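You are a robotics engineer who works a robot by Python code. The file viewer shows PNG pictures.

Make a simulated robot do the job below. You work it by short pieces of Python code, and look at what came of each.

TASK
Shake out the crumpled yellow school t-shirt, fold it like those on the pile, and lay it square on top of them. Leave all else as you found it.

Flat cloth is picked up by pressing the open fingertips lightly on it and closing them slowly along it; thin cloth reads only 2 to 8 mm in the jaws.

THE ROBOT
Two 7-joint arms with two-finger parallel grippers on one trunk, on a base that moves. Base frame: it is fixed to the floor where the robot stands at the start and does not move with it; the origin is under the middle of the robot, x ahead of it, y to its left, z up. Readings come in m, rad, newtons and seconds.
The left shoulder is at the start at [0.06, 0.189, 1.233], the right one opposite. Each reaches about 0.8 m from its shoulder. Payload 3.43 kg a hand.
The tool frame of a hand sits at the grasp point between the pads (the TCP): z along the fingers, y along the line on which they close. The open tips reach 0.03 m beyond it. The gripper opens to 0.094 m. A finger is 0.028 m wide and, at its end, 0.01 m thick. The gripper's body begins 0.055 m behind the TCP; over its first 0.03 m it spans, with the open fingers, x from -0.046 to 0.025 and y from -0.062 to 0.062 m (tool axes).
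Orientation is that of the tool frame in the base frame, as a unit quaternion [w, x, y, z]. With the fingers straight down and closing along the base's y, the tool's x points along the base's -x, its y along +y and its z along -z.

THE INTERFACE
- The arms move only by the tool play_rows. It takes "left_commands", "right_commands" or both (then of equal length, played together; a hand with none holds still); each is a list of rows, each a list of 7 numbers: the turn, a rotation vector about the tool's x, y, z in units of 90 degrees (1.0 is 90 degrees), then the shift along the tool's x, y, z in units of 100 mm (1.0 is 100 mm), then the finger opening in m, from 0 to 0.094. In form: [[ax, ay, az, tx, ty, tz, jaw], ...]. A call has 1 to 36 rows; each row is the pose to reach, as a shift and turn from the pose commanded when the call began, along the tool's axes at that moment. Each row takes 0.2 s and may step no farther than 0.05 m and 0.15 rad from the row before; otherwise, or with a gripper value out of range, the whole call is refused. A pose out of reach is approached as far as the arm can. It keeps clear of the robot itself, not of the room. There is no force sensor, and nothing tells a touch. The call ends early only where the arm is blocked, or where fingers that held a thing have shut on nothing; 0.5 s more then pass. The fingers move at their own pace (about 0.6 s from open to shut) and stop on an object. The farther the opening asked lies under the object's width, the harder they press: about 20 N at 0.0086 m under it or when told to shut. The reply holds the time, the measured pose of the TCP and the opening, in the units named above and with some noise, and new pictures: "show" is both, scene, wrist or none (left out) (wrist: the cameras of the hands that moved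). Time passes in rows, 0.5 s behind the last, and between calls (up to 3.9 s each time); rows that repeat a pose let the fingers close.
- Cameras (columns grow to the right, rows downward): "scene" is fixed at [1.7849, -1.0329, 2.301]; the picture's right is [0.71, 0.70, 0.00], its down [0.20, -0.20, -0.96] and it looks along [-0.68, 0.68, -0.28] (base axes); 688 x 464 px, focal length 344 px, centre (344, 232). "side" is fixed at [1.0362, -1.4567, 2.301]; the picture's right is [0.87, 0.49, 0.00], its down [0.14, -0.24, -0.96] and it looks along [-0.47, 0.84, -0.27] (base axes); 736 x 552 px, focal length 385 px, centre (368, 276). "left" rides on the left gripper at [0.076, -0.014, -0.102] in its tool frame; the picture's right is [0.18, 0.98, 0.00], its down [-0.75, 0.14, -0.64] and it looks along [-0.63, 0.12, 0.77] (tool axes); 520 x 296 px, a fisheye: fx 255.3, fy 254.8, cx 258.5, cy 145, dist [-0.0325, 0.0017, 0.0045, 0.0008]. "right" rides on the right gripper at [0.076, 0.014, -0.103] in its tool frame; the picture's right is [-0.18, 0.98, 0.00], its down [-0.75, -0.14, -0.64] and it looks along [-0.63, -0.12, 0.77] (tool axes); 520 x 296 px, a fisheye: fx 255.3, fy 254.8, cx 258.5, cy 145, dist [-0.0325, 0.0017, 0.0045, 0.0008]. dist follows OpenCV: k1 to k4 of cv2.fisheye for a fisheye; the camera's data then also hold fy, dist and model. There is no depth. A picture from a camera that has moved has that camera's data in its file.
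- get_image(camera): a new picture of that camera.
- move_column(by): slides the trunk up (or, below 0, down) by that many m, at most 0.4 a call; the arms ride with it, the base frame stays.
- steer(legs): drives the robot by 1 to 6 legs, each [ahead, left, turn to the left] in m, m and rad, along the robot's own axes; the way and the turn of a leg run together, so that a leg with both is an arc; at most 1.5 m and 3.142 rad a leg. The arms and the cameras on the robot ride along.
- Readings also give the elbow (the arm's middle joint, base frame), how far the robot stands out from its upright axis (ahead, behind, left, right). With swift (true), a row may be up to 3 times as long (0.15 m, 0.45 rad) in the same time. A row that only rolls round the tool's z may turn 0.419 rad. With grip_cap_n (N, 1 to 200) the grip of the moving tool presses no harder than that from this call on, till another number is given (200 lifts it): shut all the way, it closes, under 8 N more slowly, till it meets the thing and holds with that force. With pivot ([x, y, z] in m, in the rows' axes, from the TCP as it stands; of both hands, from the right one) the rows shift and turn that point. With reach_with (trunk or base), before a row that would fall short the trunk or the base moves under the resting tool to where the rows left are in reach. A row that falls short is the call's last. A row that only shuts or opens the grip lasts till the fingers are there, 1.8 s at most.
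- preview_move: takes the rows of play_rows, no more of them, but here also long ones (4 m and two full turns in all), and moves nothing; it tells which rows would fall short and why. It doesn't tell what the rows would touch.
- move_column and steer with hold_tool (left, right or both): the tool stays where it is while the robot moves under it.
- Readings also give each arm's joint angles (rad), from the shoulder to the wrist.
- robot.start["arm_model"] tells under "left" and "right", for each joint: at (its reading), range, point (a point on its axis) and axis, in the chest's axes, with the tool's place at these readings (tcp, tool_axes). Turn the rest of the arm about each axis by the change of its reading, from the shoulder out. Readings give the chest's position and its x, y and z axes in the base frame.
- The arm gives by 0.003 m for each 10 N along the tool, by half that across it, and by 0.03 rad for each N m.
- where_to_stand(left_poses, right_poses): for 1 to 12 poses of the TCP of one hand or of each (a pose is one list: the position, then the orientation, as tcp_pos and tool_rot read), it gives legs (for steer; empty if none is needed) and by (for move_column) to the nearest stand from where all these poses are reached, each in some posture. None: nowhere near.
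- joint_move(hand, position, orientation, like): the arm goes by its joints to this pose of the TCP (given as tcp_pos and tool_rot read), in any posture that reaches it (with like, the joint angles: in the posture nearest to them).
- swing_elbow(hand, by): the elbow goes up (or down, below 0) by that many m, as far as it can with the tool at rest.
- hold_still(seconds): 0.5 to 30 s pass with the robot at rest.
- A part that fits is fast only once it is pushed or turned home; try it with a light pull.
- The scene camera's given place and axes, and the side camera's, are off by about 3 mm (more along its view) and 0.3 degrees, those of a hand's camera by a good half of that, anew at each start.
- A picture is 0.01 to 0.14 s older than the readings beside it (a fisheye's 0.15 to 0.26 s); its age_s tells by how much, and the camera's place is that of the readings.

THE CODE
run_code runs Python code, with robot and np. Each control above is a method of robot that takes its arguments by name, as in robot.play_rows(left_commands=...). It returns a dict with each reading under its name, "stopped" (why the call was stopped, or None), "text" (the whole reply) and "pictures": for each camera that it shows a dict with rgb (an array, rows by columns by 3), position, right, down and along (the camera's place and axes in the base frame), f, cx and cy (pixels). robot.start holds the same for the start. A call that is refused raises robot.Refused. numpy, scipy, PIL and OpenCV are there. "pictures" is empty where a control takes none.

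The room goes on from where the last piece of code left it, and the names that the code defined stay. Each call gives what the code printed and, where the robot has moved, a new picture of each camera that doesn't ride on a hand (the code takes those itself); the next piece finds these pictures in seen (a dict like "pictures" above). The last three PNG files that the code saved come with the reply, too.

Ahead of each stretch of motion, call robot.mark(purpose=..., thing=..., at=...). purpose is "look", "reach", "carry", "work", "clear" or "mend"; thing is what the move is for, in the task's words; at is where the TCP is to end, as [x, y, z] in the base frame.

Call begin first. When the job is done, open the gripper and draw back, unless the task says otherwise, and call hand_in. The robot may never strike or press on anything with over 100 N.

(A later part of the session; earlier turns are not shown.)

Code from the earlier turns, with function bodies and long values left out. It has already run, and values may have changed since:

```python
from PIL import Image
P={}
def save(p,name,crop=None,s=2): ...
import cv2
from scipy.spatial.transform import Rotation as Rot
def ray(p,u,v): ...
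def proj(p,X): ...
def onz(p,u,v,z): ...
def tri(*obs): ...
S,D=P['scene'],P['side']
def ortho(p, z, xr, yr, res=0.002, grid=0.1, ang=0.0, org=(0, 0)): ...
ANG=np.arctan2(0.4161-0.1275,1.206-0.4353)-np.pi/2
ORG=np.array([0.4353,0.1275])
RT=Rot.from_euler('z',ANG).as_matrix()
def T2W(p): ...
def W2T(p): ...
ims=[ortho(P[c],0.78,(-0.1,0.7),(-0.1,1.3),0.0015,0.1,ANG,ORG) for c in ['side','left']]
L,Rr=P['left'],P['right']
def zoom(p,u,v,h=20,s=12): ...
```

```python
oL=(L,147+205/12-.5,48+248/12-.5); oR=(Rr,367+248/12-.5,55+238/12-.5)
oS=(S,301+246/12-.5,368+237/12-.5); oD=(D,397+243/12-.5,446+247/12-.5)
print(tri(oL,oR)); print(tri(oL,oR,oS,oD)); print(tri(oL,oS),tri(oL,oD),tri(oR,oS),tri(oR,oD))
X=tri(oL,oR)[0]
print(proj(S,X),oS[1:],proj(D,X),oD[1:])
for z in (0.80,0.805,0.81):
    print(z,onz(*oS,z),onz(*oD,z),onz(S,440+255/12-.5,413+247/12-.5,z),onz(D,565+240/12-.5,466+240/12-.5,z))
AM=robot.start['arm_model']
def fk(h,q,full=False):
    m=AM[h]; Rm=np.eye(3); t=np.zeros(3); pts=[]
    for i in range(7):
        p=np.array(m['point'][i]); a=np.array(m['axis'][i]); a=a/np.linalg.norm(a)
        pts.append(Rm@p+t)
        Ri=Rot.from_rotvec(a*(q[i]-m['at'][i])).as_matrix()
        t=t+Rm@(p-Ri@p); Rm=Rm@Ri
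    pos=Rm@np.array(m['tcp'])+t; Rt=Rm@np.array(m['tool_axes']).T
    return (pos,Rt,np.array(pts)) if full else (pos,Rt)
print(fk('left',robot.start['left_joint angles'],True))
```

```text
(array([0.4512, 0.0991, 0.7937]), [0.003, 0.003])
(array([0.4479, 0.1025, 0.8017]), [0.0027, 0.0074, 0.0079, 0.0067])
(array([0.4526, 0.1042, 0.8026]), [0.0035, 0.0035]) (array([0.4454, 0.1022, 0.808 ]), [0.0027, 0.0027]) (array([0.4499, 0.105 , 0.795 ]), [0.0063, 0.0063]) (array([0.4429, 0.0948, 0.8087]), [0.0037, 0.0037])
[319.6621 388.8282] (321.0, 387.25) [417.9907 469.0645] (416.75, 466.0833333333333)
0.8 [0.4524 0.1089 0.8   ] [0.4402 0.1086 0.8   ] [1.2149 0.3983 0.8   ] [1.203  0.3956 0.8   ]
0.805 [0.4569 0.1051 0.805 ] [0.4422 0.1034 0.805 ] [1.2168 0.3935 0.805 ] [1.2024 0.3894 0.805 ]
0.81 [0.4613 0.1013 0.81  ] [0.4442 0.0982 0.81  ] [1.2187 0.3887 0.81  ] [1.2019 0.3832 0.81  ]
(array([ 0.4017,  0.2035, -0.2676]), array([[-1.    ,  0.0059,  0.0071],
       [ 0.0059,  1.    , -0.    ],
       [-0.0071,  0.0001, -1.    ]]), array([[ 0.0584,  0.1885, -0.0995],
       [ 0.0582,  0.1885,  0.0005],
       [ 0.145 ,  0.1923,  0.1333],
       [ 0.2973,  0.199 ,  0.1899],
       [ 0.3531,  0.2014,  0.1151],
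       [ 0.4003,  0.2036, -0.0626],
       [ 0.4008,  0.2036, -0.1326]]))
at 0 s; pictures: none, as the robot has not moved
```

```python
ANG=np.radians(-69.4); ORG=np.array([0.449,0.102]); ZT=0.80
RT=Rot.from_euler('z',ANG).as_matrix()
def baseT(r):
    x,y,h=r['robot x, y, heading']; p=W2T([x,y,0]); return np.array([p[0],p[1],h-ANG])
def leg(p0,p1):
    d=np.array(p1[:2])-np.array(p0[:2]); th=p1[2]-p0[2]; c,s=np.cos(p0[2]),np.sin(p0[2])
    t=np.array([c*d[0]+s*d[1],-s*d[0]+c*d[1]])
    if abs(th)<1e-4: return [float(t[0]),float(t[1]),float(th)]
    V=np.array([[np.sin(th),-(1-np.cos(th))],[1-np.cos(th),np.sin(th)]])/th
    v=np.linalg.solve(V,t); return [float(v[0]),float(v[1]),float(th)]
b0=baseT(robot.start); print(b0)
way=[b0,[-0.42,-0.22,np.radians(45)],[-0.34,0.41,0]]
legs=[leg(way[i],way[i+1]) for i in range(2)]; print(legs)
robot.mark(purpose='reach',thing='crumpled yellow t-shirt',at=T2W([0.0,0.30,1.25]).tolist())
r=robot.move_column(by=0.18); print(r['text'])
r=robot.steer(legs=legs); print(r['text']); print(baseT(r))
def snap(cams=('left','right')):
    return {c:robot.get_image(camera=c)['pictures'][c] for c in cams}
def flip(p,s=2.5):
    return np.array(Image.fromarray(p['rgb'][::-1,::-1]).resize((int(520*s),int(296*s)),Image.LANCZOS))
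W1=snap()
Image.fromarray(np.vstack([flip(W1['left']),flip(W1['right'])])).save('a.png')
```

```text
[-0.0619 -0.4591  1.2133]
[[0.0074551942103727115, 0.43382997110710186, -0.42786033748661656], [0.3232451773876778, 0.5658615263142697, -0.7853981633974483]]
t: 2.8
left_tcp_pos: [0.4044, 0.2039, 1.1415]
left_tool_rot: [0.001, 0.004, 1.0, 0.0]
left_width: 0.094
left_joint angles: [0.044, 0.583, 0.419, 1.883, 0.002, 0.255, -0.054]
left_elbow: [0.299, 0.199, 1.601]
right_tcp_pos: [0.3348, -0.1056, 1.2453]
right_tool_rot: [-0.003, 0.002, 1.0, 0.0]
right_width: 0.094
right_joint angles: [-0.295, 0.169, 0.403, 2.142, 0.003, 0.431, 0.295]
right_elbow: [0.1959, -0.1478, 1.6829]
trunk travel left (down, up): [-0.985, 0.005]
robot x, y, heading: [-0.0025, -0.0016, 0.002]
stands out: [0.45, 0.23, 0.27, 0.27]
chest position: [0.0024, 0.0005, 1.4112]
chest axes: [[1.0, 0.0, -0.0017], [0.0, 1.0, -0.0003], [0.0017, 0.0003, 1.0]]
t: 8.6
left_tcp_pos: [1.0601, 0.2679, 1.142]
left_tool_rot: [-0.001, 0.574, 0.819, -0.001]
left_width: 0.094
left_joint angles: [0.042, 0.576, 0.421, 1.888, 0.0, 0.253, -0.051]
left_elbow: [1.0161, 0.365, 1.6021]
right_tcp_pos: [0.7456, 0.2249, 1.2458]
right_tool_rot: [-0.003, 0.571, 0.821, 0.001]
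right_width: 0.094
right_joint angles: [-0.293, 0.164, 0.403, 2.147, 0.003, 0.431, 0.293]
right_elbow: [0.6541, 0.3409, 1.6839]
trunk travel left (down, up): [-0.984, 0.006]
robot x, y, heading: [0.7247, 0.5739, -1.213]
stands out: [0.45, 0.26, 0.27, 0.27]
chest position: [0.7301, 0.5722, 1.4112]
chest axes: [[0.3501, -0.9367, -0.0029], [0.9367, 0.3501, -0.0026], [0.0035, -0.0018, 1.0]]
[-0.3447  0.4241 -0.0017]
at 9 s; pictures: scene, side, a.png
```

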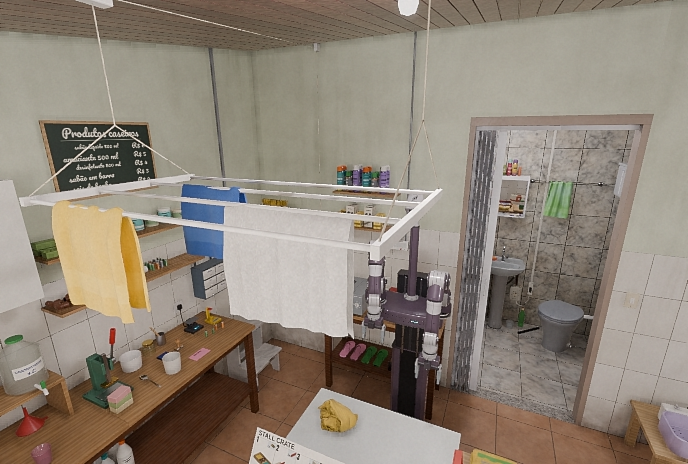

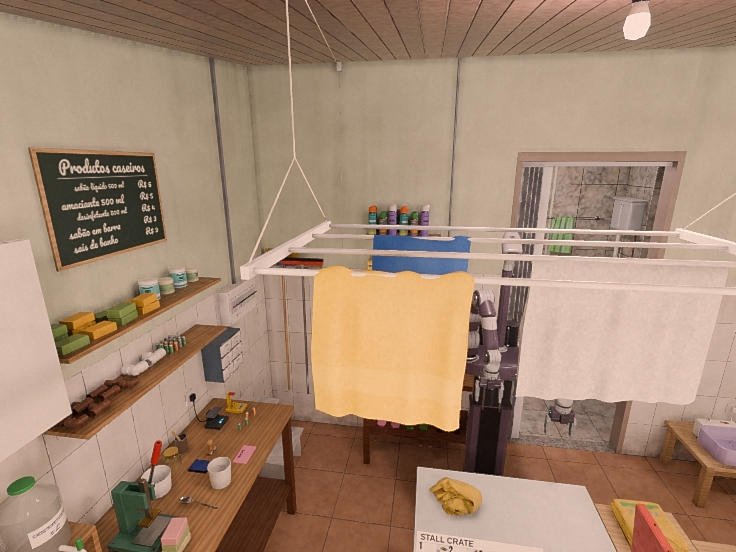

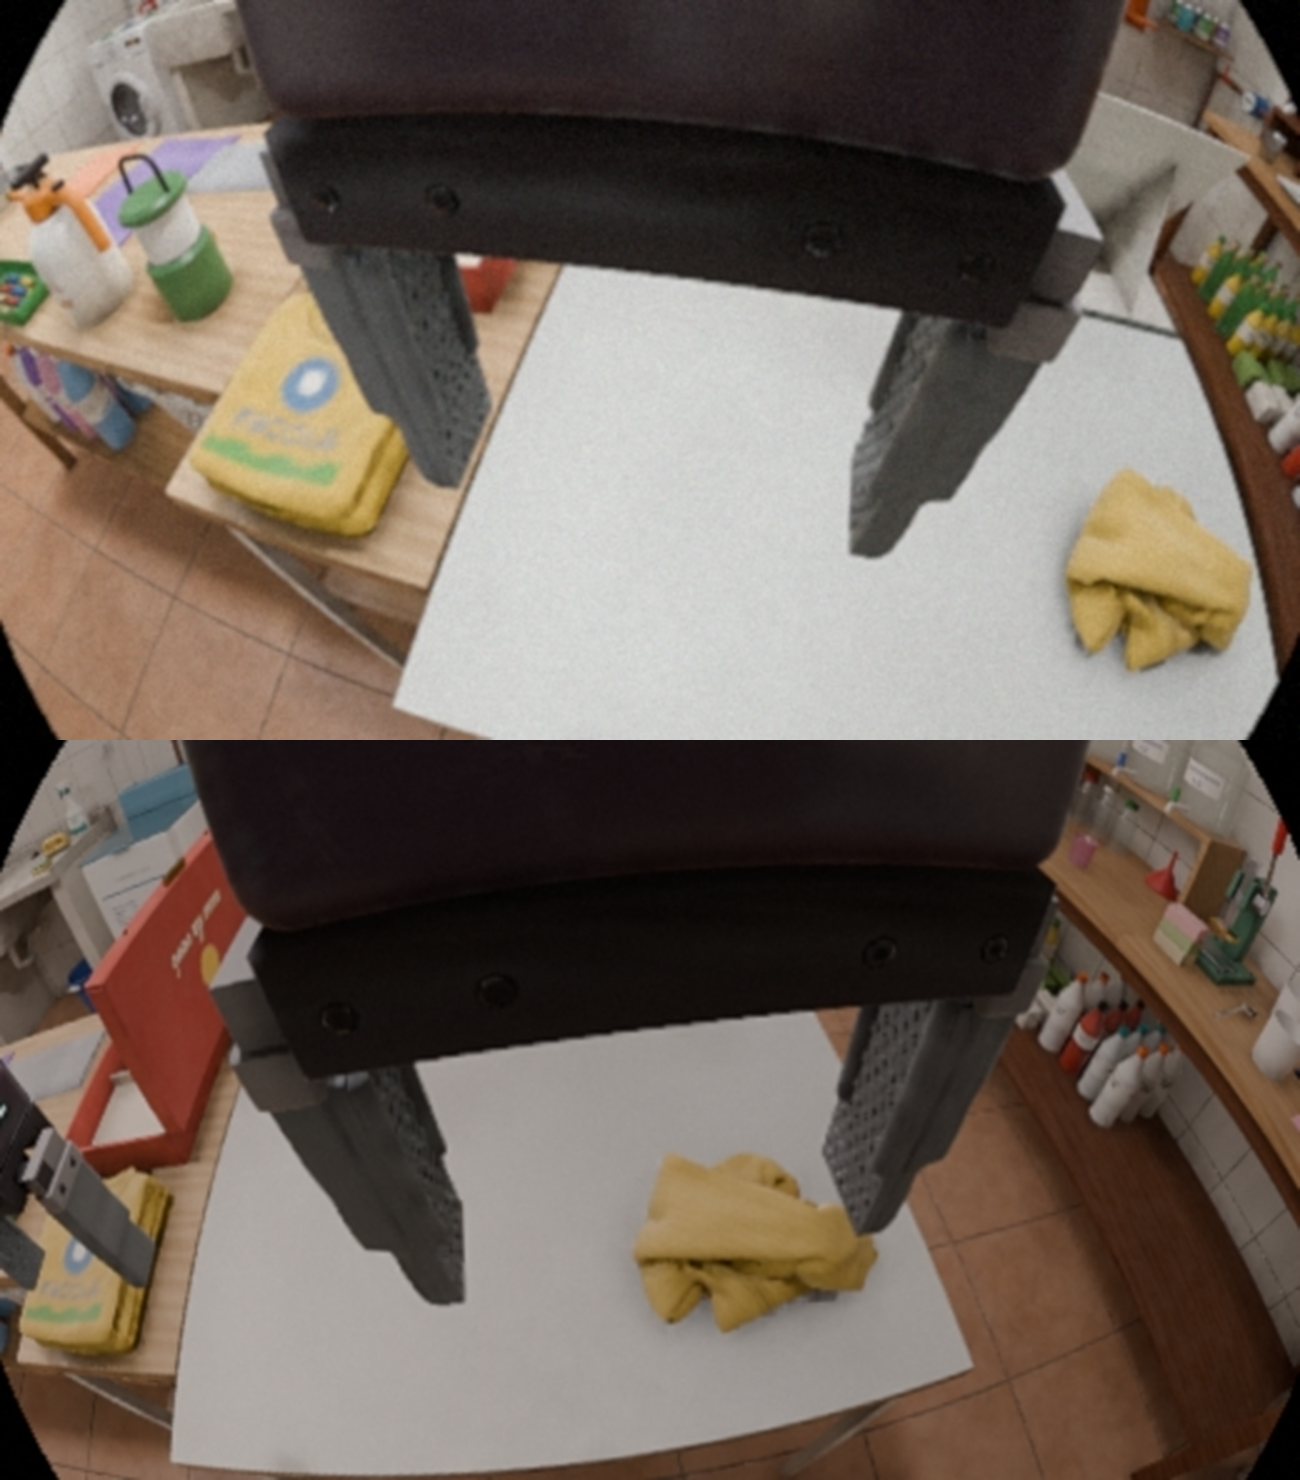

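```python
def avg(c,n=4):
    ps=[robot.get_image(camera=c)['pictures'][c] for _ in range(n)]
    p=dict(ps[-1]); p['rgb']=np.mean([q['rgb'].astype(float) for q in ps],0).round().astype(np.uint8); return p
def snap(cams=('left','right'),n=4): return {c:avg(c,n) for c in cams}
def oT(p,z,ar,br,res=0.001,grid=0.05): return ortho(p,z,ar,br,res,grid,ANG,ORG)
W1=snap(('left','right','scene','side'))
print(robot.get_image(camera='left')['text'])
Image.fromarray(np.hstack([oT(W1[c],0.85,(0.0,0.55),(0.78,1.2),0.0009) for c in ('left','right','side')])).save('a.png')
Image.fromarray(np.vstack([np.hstack([oT(W1[c],0.85,(0.0,0.38),(0.0,0.4),0.0006,0.1) for c in cs]) for cs in (('left','right'),('scene','side'))])).save('b.png')
Image.fromarray(np.vstack([oT(W1[c],0.80,(-0.05,0.7),(-0.1,1.3),0.0012,0.1) for c in ('left','right')])).save('c.png')
```

```text
taken
at 9 s; pictures: a.png, b.png, c.png
```

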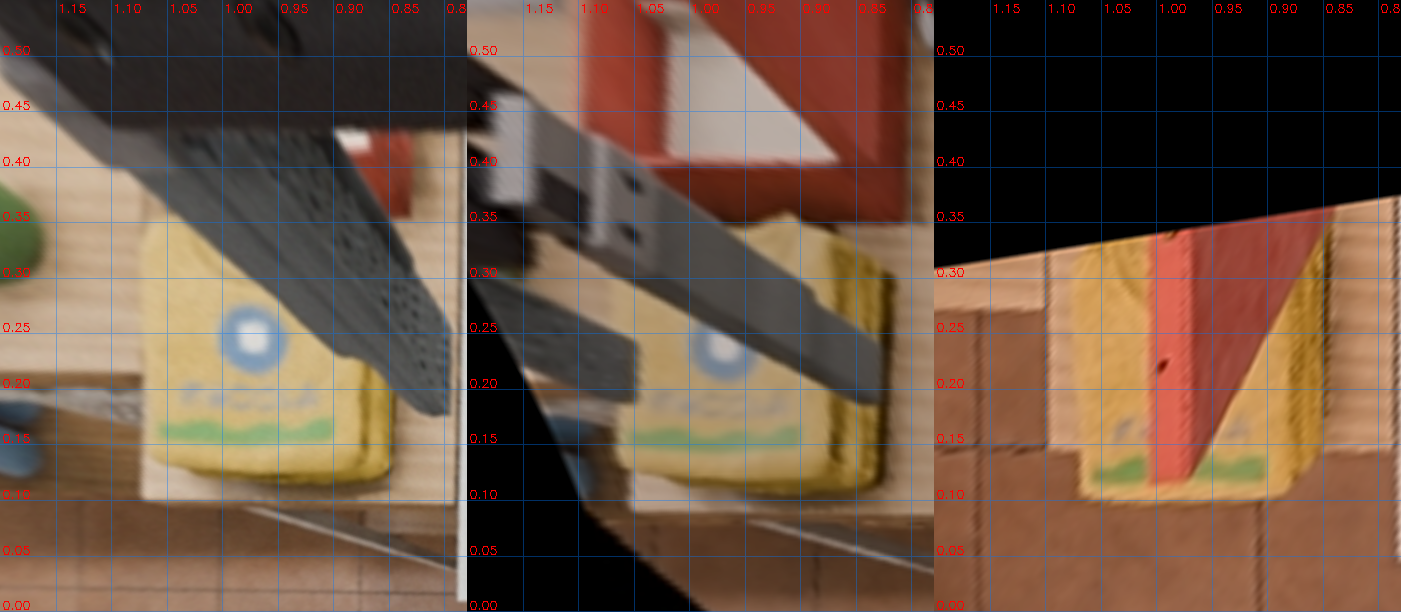

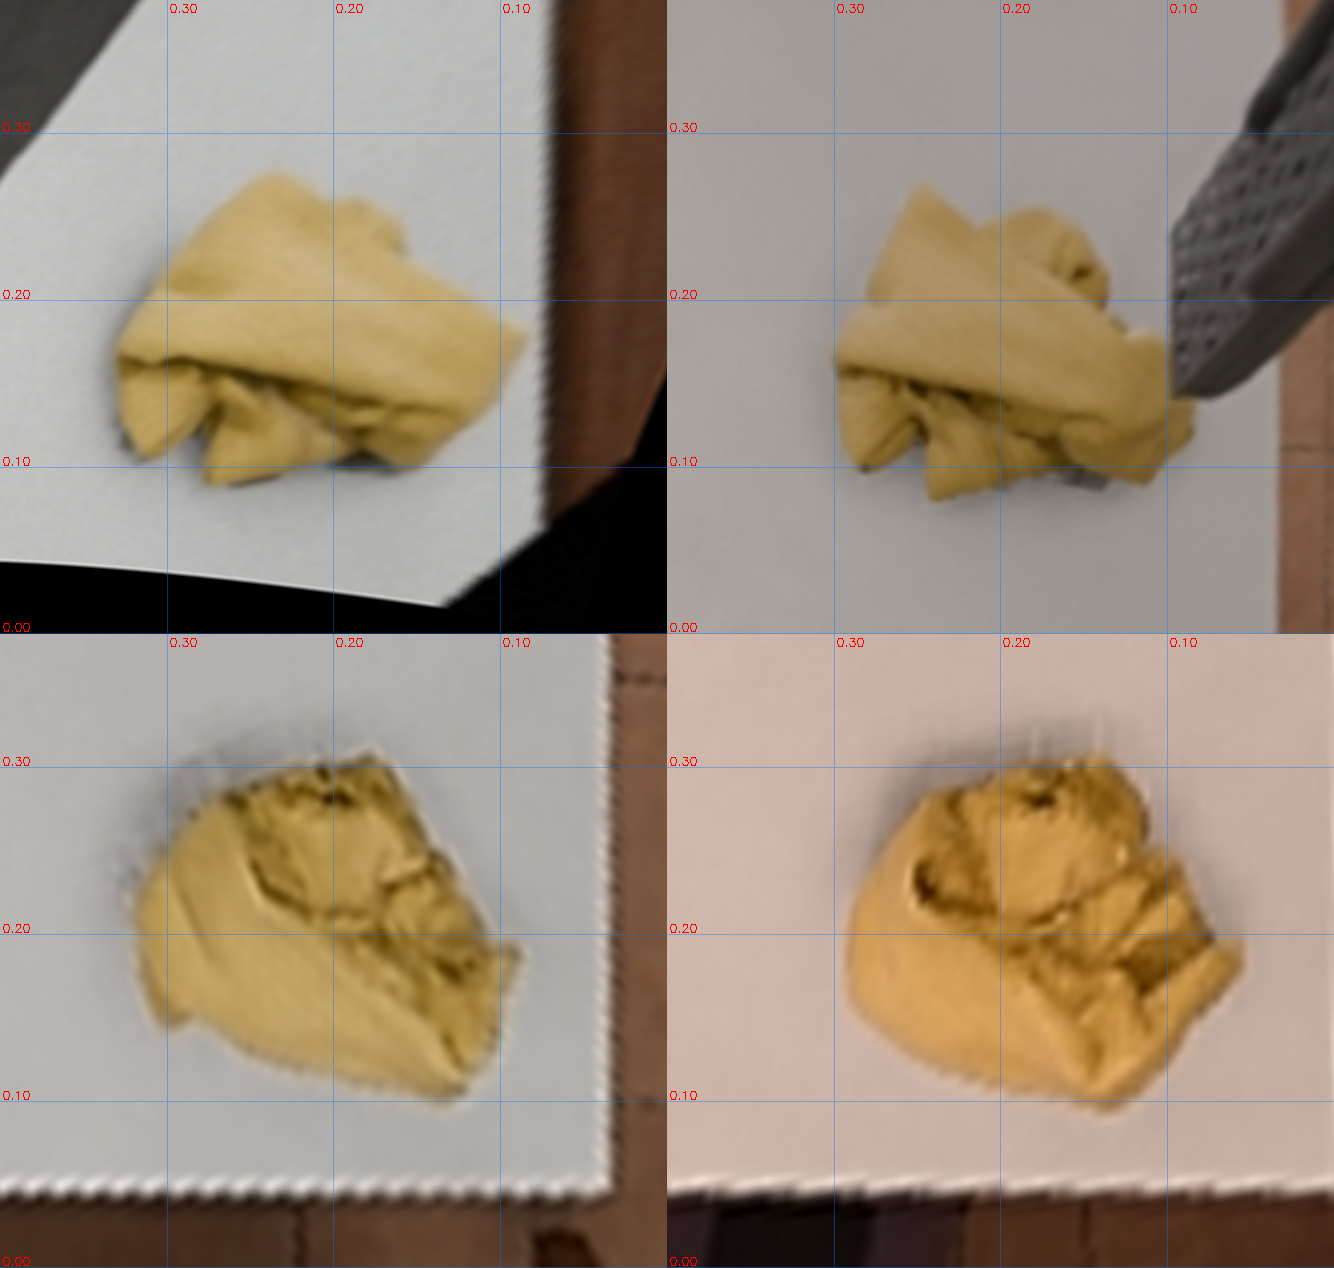

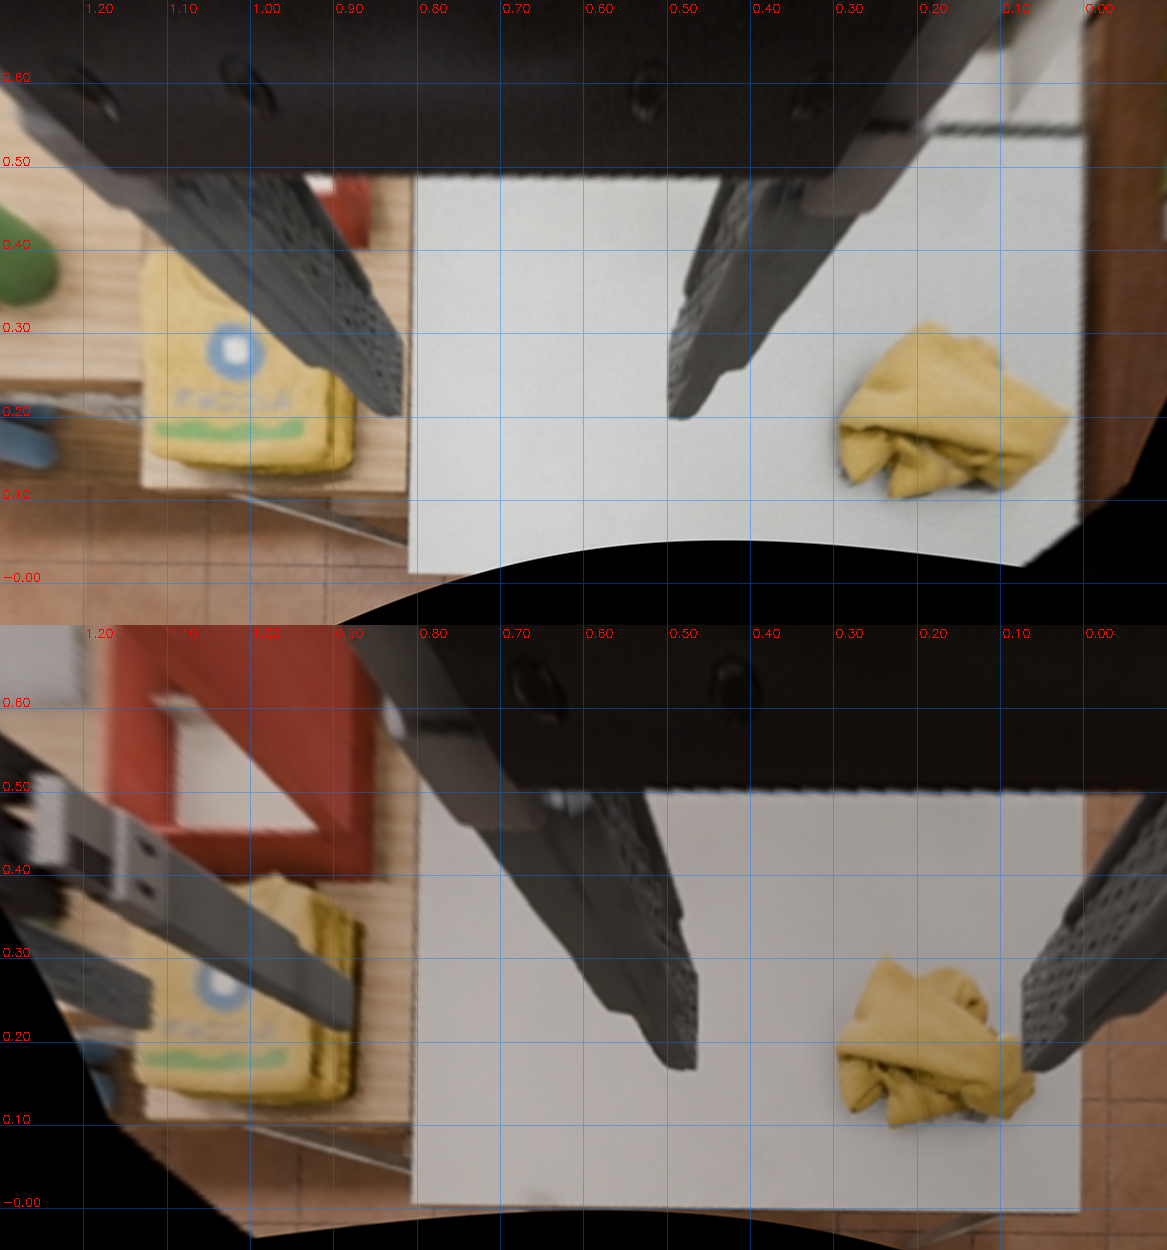

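```python
def zc(p,X,h=45,s=7,fl=True,gain=1.0):
    u,v=np.round(proj(p,T2W(X))).astype(int)
    im=Image.fromarray(p['rgb']).crop((u-h,v-h,u+h,v+h)).resize((2*h*s,2*h*s),Image.BICUBIC); a=np.array(im).astype(float)*gain
    a=np.clip(a,0,255).astype(np.uint8)
    return a[::-1,::-1] if (fl and p.get('model')) else a
X=[0.17,0.15,0.86]
Image.fromarray(np.vstack([np.hstack([zc(W1['left'],X,48,7),zc(W1['right'],X,48,7,gain=1.3)]),np.hstack([zc(P['left'],X,48,7,gain=1.2),zc(P['right'],X,48,7,gain=1.3)])])).save('a.png')
Image.fromarray(np.hstack([zc(W1['scene'],X,28,12),zc(W1['side'],X,28,12)])).save('b.png')
for z in (0.86,0.87,0.88):
    pass
Image.fromarray(np.vstack([np.hstack([oT(W1[c],z,(0.05,0.32),(0.0,0.33),0.001,0.05) for c in ('left','right','scene','side')]) for z in (0.83,0.86,0.89)])).save('c.png')
```

```text
at 9 s; pictures: a.png, b.png, c.png
```

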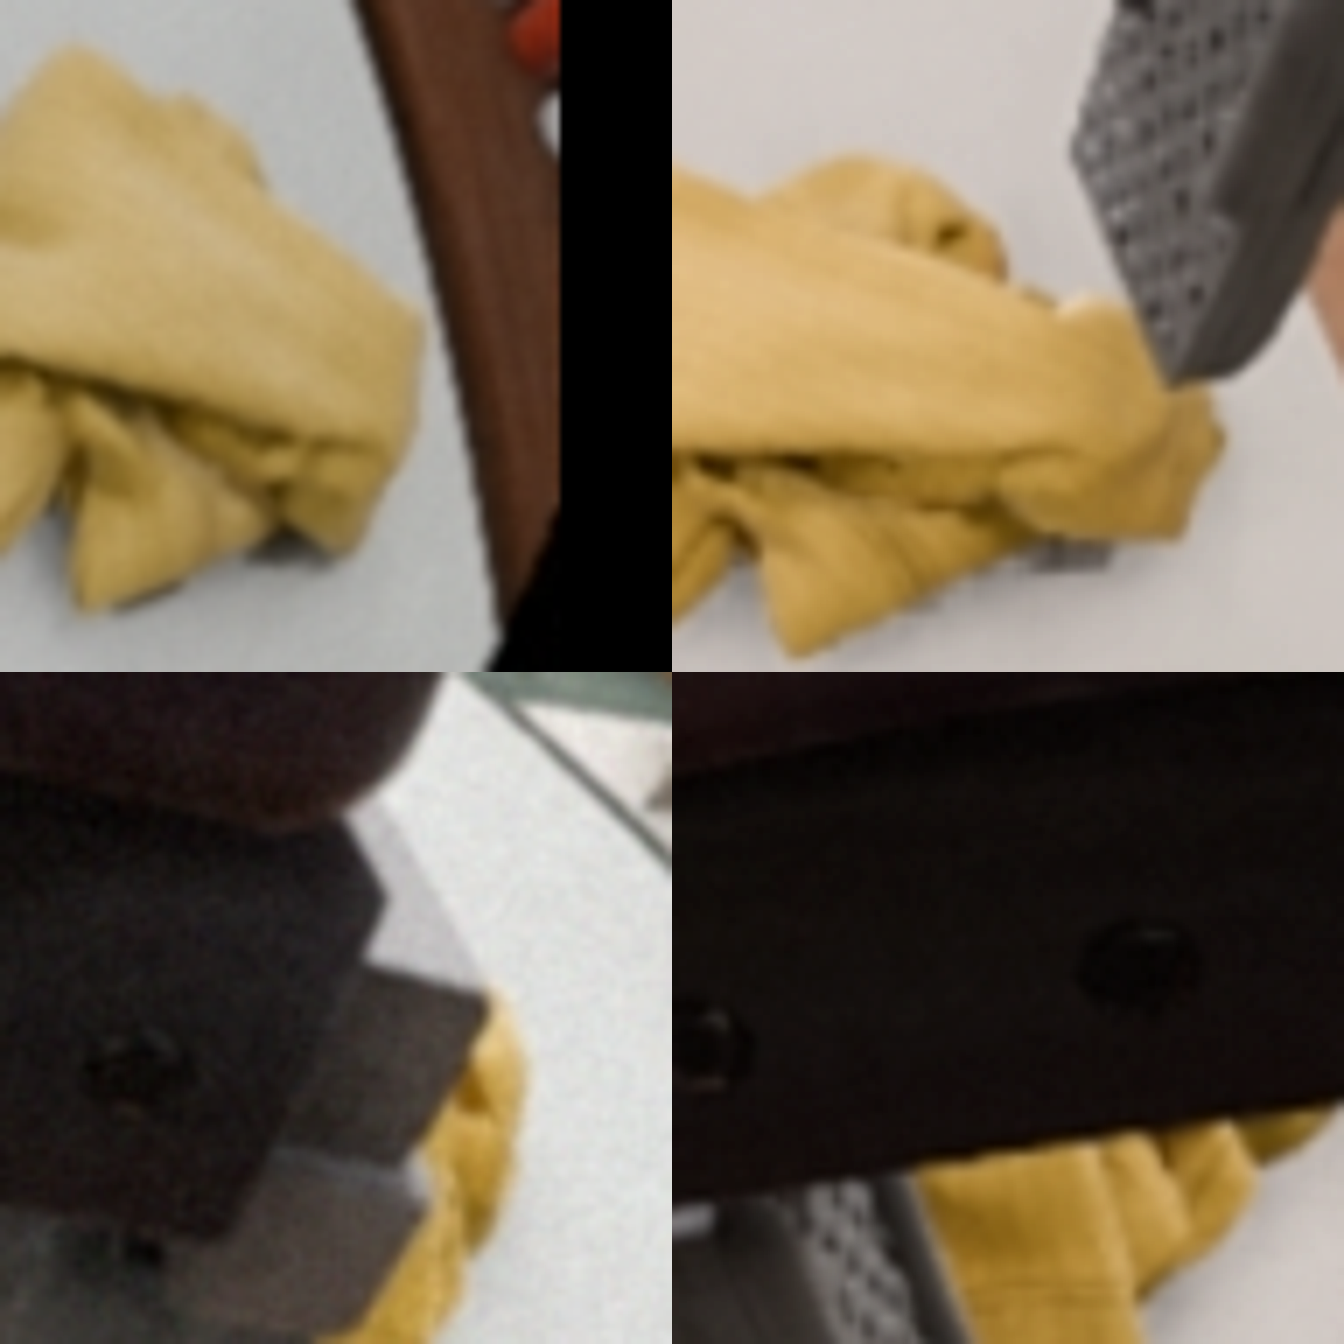

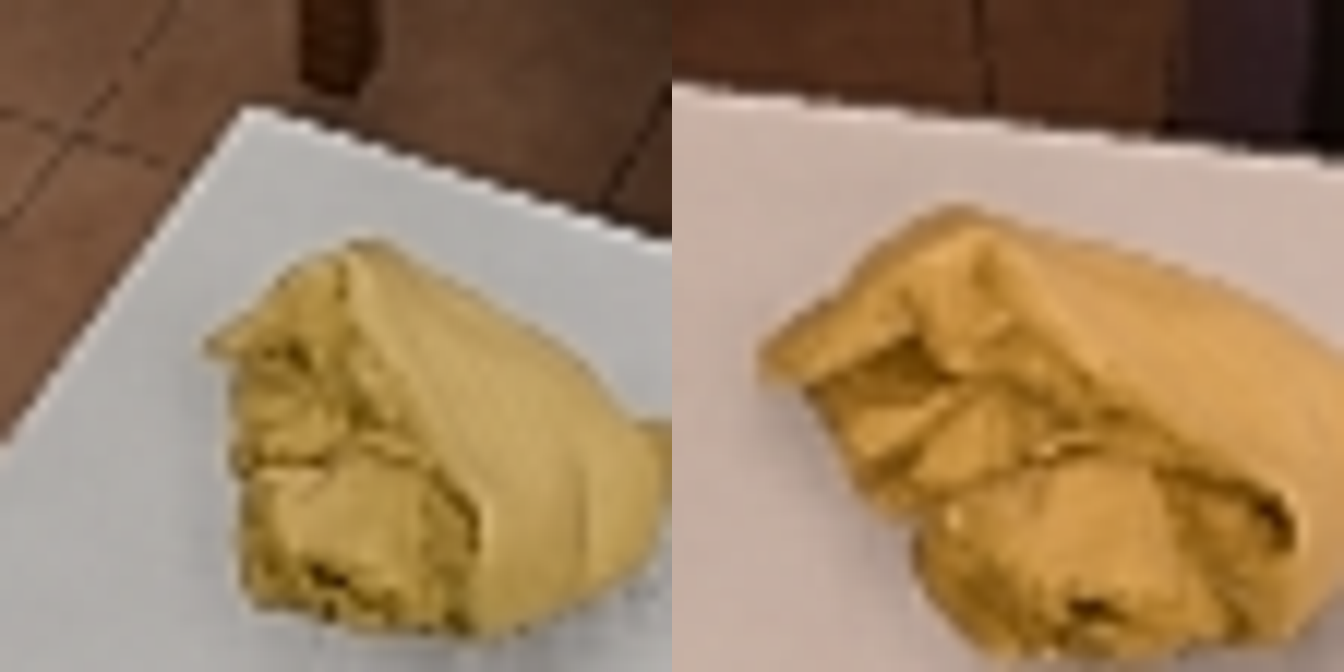

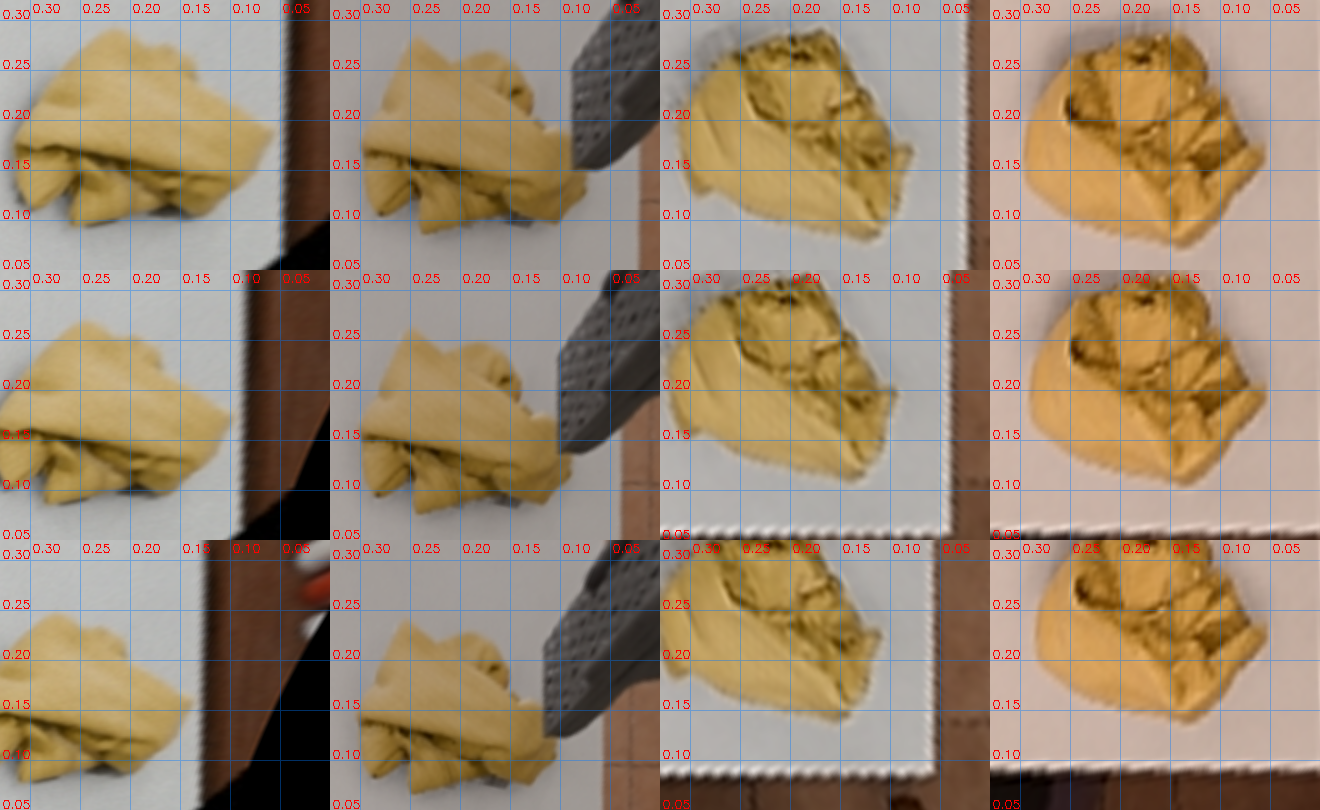

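```python
from scipy.spatial.transform import Slerp
from scipy.optimize import least_squares
RD=np.diag([-1.,1,-1]); ST={'r':r}; LOG=[]
def ori(yaw=0,pitch=0,roll=0):
    return Rot.from_matrix(Rot.from_euler('z',yaw,degrees=True).as_matrix()@Rot.from_euler('y',-pitch,degrees=True).as_matrix()@Rot.from_euler('z',roll,degrees=True).as_matrix()@RD)
JAW={'left':0.094,'right':0.094}
def cur(h):
    r=ST['r']; q=r[h+'_tool_rot']
    return W2T(r[h+'_tcp_pos']),Rot.from_matrix(RT.T)*Rot.from_quat([q[1],q[2],q[3],q[0]])
def status():
    r=ST['r']; print('t',r['t'],'stopped',r['stopped'],'base',baseT(r),'chest z',r['chest position'][2])
    for h in ('left','right'):
        p,R=cur(h); M=R.as_matrix(); print(' ',h,p,'z',M[:,2].round(2),'y',M[:,1].round(2),'w',r[h+'_width'],'q',np.round(r[h+'_joint angles'],2))
def mark(purpose,thing,at): robot.mark(purpose=purpose,thing=thing,at=[float(x) for x in T2W(at)])
def build(L=None,R=None,v=0.045,w=0.135,smooth=1,ns=None):
    # waypoints: (pos|None, rot|None, jaw|None); returns per-hand lists of absolute poses
    hs={h:x for h,x in (('left',L),('right',R)) if x is not None}; n=len(next(iter(hs.values())))
    full={}
    for h,x in hs.items():
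        p,Q=cur(h); j=JAW[h]; f=[(p,Q,j)]
        for wp in x:
            wp=tuple(wp)+(None,)*(3-len(wp))
            p=p if wp[0] is None else np.array(wp[0],float); Q=Q if wp[1] is None else wp[1]; j=j if wp[2] is None else wp[2]; f.append((p,Q,j))
        full[h]=f
    vs=v if hasattr(v,'__len__') else [v]*n
    out={h:[] for h in hs}
    for i in range(n):
        k=1
        for h,f in full.items():
            k=max(k,int(np.ceil(np.linalg.norm(f[i+1][0]-f[i][0])/vs[i]-1e-6)),int(np.ceil((f[i][1].inv()*f[i+1][1]).magnitude()/w-1e-6)))
        if ns is not None and ns[i]: k=max(k,ns[i])
        for h,f in full.items():
            rv=(f[i][1].inv()*f[i+1][1]).as_rotvec()
            for s in np.arange(1,k+1)/k:
                out[h].append([f[i][0]+(f[i+1][0]-f[i][0])*s,f[i][1]*Rot.from_rotvec(rv*s),f[i][2]+(f[i+1][2]-f[i][2])*s])
    for h in out:
        for _ in range(smooth):
            ps=[full[h][0][0]]+[o[0] for o in out[h]]
            for i in range(len(out[h])-1): out[h][i][0]=0.25*ps[i]+0.5*ps[i+1]+0.25*ps[i+2]
    return out
def torows(seq,p0,R0):
    return [[*map(float,(R0.inv()*Q).as_rotvec()/(np.pi/2)),*map(float,R0.inv().apply(p-p0)*10),float(np.clip(j,0,0.094))] for p,Q,j in seq]
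def preview(out):
    n=len(next(iter(out.values()))); idx=np.unique(np.linspace(0,n-1,min(n,36)).round().astype(int))
    kw={h+'_commands':torows([s[i] for i in idx],*cur(h)) for h,s in out.items()}
    t=robot.preview_move(**kw)['text']; print(n,'rows;',t); return t
def play(out,quiet=False,**kw):
    n=len(next(iter(out.values()))); nc=int(np.ceil(n/36)); per=int(np.ceil(n/nc)); ref={h:cur(h) for h in out}
    for c in range(nc):
        seg={h:s[c*per:(c+1)*per] for h,s in out.items()}
        r=robot.play_rows(**{h+'_commands':torows(s,*ref[h]) for h,s in seg.items()},**kw); ST['r']=r; LOG.append(r['text'])
        for h,s in seg.items(): JAW[h]=s[-1][2]; ref[h]=(s[-1][0],s[-1][1])
        if r['stopped']: print('STOPPED',r['text']); break
    if not quiet: status()
    return r
def go(L=None,R=None,v=0.045,w=0.135,smooth=1,ns=None,**kw): return play(build(L,R,v,w,smooth,ns),**kw)
def ik(h,p,Q,base=None,cz=None,q0=None):
    r=ST['r']; base=baseT(r) if base is None else base; cz=r['chest position'][2] if cz is None else cz
    Rb=Rot.from_euler('z',base[2]); pc=Rb.inv().apply(np.array(p)-np.array([base[0],base[1],cz]))-np.array([0.004,0,0]); Qc=Rb.inv()*Q
    rg=np.array(AM[h]['range']); q0=np.clip(np.array(r[h+'_joint angles'] if q0 is None else q0),rg[:,0]+.03,rg[:,1]-.03)
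    def f(q):
        pp,RR=fk(h,q); return np.r_[pp-pc,0.2*(Rot.from_matrix(RR)*Qc.inv()).as_rotvec(),1e-4*(q-q0)]
    s=least_squares(f,q0,bounds=(rg[:,0]+.02,rg[:,1]-.02)); return s.x,float(np.linalg.norm(s.fun[:6]))
status()
print(ik('right',[0.145,0.11,0.86],ori(0,0,90)))
for z in (1.35,1.4,1.45,1.5,1.55):
    print(z,[ (pt,round(ik('right',[0.15,0.33,z],ori(10,pt,80))[1],3)) for pt in (0,20,40,60,80)])
o=build(R=[([0.145,0.11,1.0],ori(0,0,90),0.07),([0.145,0.11,0.86],),([0.15,0.33,1.47],ori(10,45,80))]); preview(o)
```

```text
t 8.6 stopped None base [-0.3447  0.4241 -0.0017] chest z 1.4112
  left [0.0597 0.6304 1.142 ] z [-0. -0. -1.] y [ 0.01  1.   -0.  ] w 0.094 q [ 0.04  0.58  0.42  1.89  0.    0.25 -0.05]
  right [-0.0107  0.3209  1.2458] z [-0.01 -0.   -1.  ] y [ 0.  1. -0.] w 0.094 q [-0.29  0.16  0.4   2.15  0.    0.43  0.29]
(array([ 0.2828,  1.8116,  0.0727,  0.8001, -0.0016,  0.4585, -1.8541]), 4.324018782451606e-07)
1.35 [(0, 0.01), (20, 0.0), (40, 0.0), (60, 0.0), (80, 0.0)]
1.4 [(0, 0.029), (20, 0.0), (40, 0.0), (60, 0.0), (80, 0.0)]
1.45 [(0, 0.049), (20, 0.0), (40, 0.0), (60, 0.0), (80, 0.0)]
1.5 [(0, 0.07), (20, 0.008), (40, 0.0), (60, 0.0), (80, 0.0)]
1.55 [(0, 0.092), (20, 0.03), (40, 0.0), (60, 0.0), (80, 0.006)]
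31 rows; every row is in reach
at 9 s; pictures: scene, side
```

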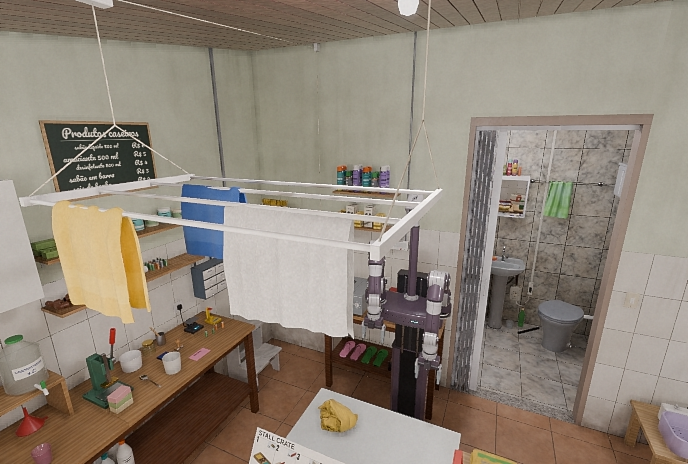

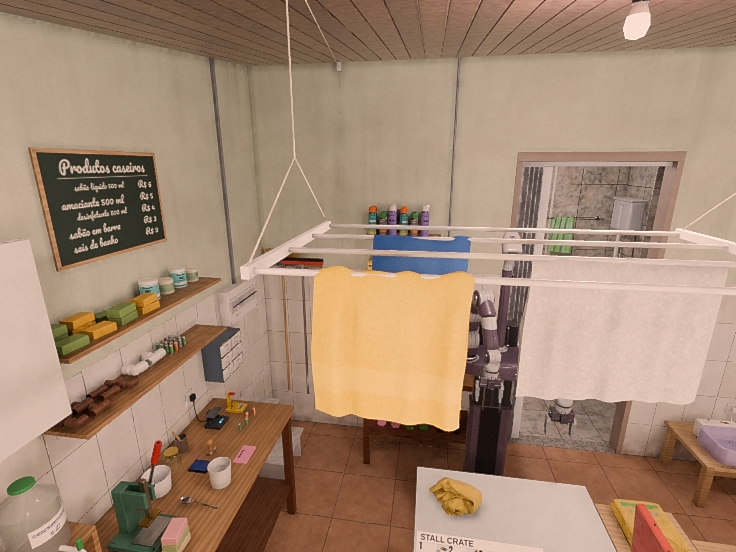

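```python
mark('reach','crumpled yellow t-shirt',[0.145,0.11,0.86])
go(R=[([0.145,0.085,0.98],ori(0,0,90),0.08)])
W2=snap(('right',))
Image.fromarray(flip(W2['right'])).save('a.png')
Image.fromarray(np.hstack([oT(W2['right'],z,(0.05,0.32),(0.0,0.33),0.0007,0.05) for z in (0.83,0.86,0.89)])).save('c.png')
```

```text
t 12.3 stopped None base [-0.3454  0.4242  0.0023] chest z 1.4113
  left [0.0585 0.6271 1.1427] z [ 0.  0. -1.] y [0.01 1.   0.  ] w 0.094 q [ 0.04  0.58  0.42  1.89  0.    0.25 -0.05]
  right [0.1438 0.0827 0.9807] z [ 0.  0. -1.] y [-1. -0. -0.] w 0.0792 q [ 0.34  1.27  0.32  1.12  0.01  0.42 -1.92]
at 12 s; pictures: scene, side, a.png, c.png
```

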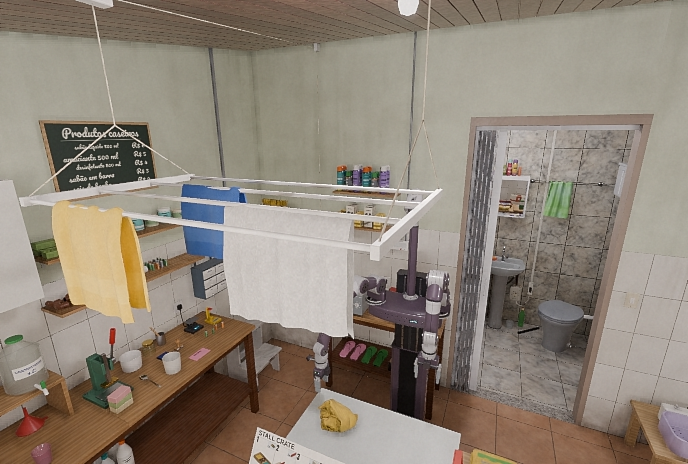

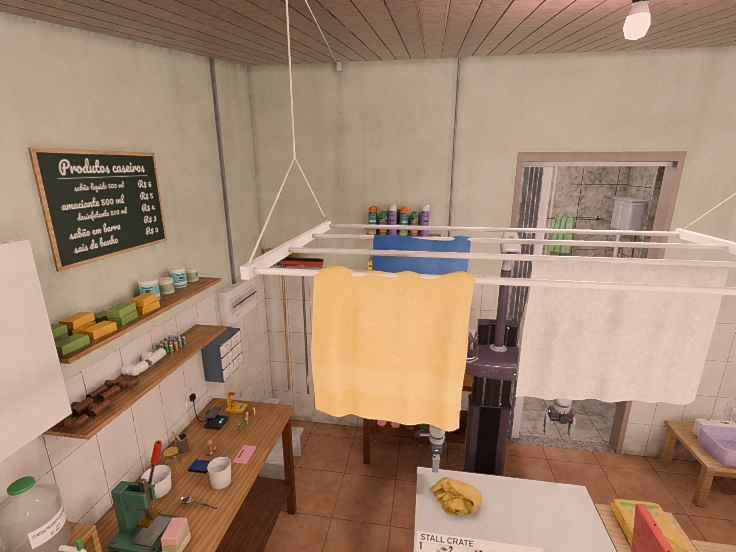

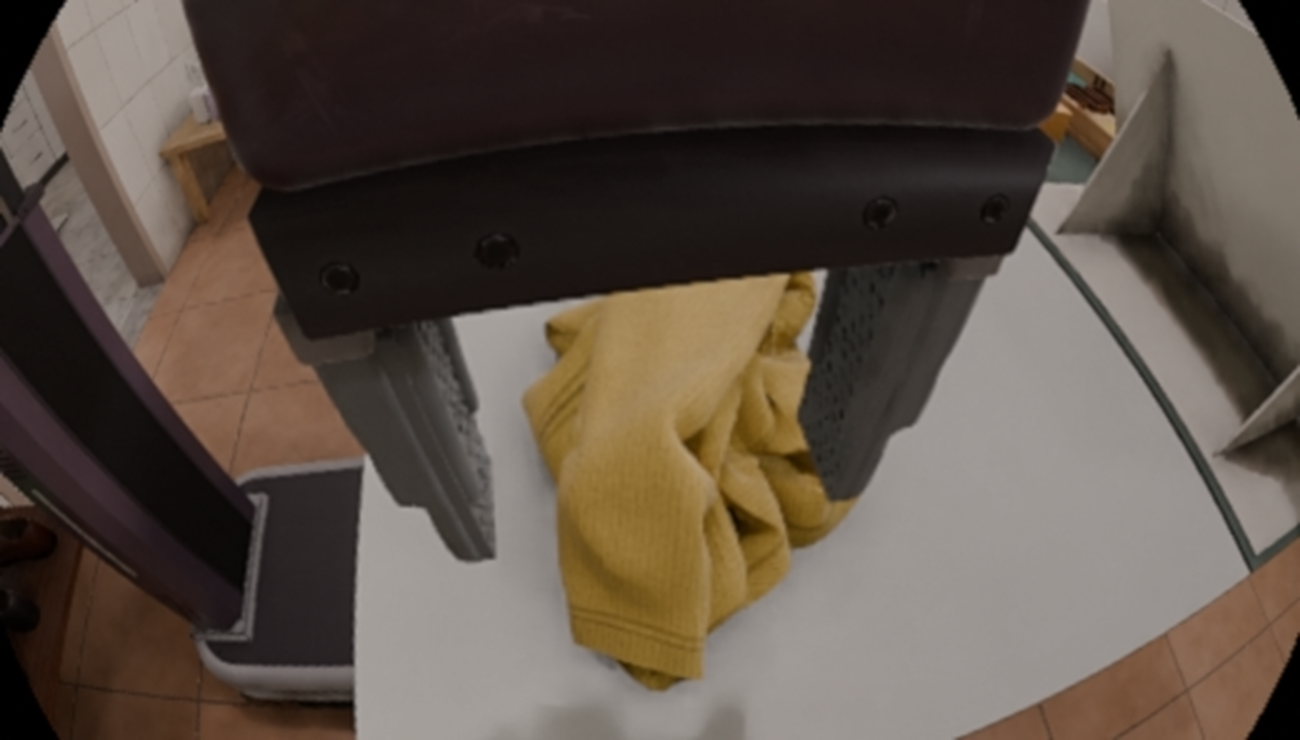

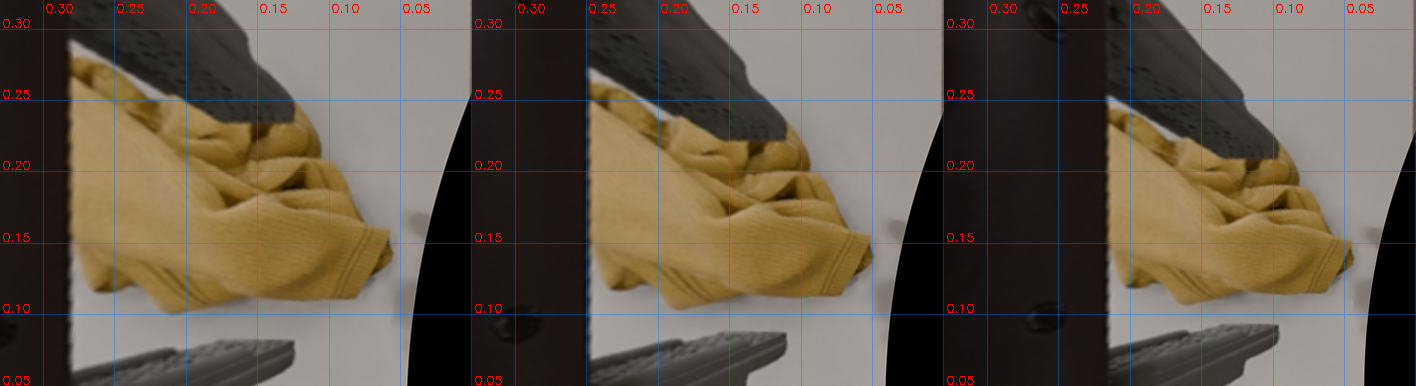

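```python
mark('reach','hemmed end of the t-shirt',[0.135,0.082,0.843])
go(R=[([0.135,0.082,0.90],ori(0,0,80),0.066),([0.135,0.082,0.843],),(None,None,0.0),(None,None,0.0)],v=[0.04,0.025,.04,.04],ns=[0,0,4,1])
mark('work','lift the t-shirt to shake it out',[0.18,0.33,1.47])
go(R=[([0.15,0.13,1.05],ori(0,0,80)),([0.18,0.33,1.47],ori(10,45,70))])
W3=snap(('left','right','scene','side'))
def fixed(W,name='f.png',s=5):
    a=Image.fromarray(W['scene']['rgb']).crop((290,290,470,464)).resize((180*4,174*4),Image.BICUBIC)
    b=Image.fromarray(W['side']['rgb']).crop((410,378,600,552)).resize((190*4,174*4),Image.BICUBIC)
    Image.fromarray(np.hstack([np.array(a),np.array(b)])).save(name)
def both(W,name='a.png'): Image.fromarray(np.vstack([flip(W[c]) for c in ('left','right') if c in W])).save(name)
fixed(W3); both(W3)
```

```text
t 20.6 stopped None base [-0.3454  0.4242  0.0023] chest z 1.4112
  left [0.0586 0.6271 1.1426] z [ 0.  0. -1.] y [0.01 1.   0.  ] w 0.094 q [ 0.04  0.58  0.42  1.89  0.    0.25 -0.05]
  right [0.1345 0.0818 0.8422] z [-0.01  0.   -1.  ] y [-0.98  0.18  0.01] w 0.0072 q [ 0.35  1.88  0.13  0.61  0.    0.53 -1.74]
t 24.3 stopped None base [-0.3454  0.4242  0.0023] chest z 1.4111
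  left [0.0585 0.6282 1.1426] z [ 0. -0. -1.] y [ 0.01  1.   -0.  ] w 0.094 q [ 0.04  0.58  0.42  1.88  0.    0.26 -0.05]
  right [0.1768 0.3333 1.4701] z [ 0.7   0.12 -0.71] y [-0.72  0.21 -0.67] w 0.0076 q [-0.22 -0.    0.25  1.82 -0.13  0.29 -1.08]
at 26 s; pictures: scene, side, f.png, a.png
```

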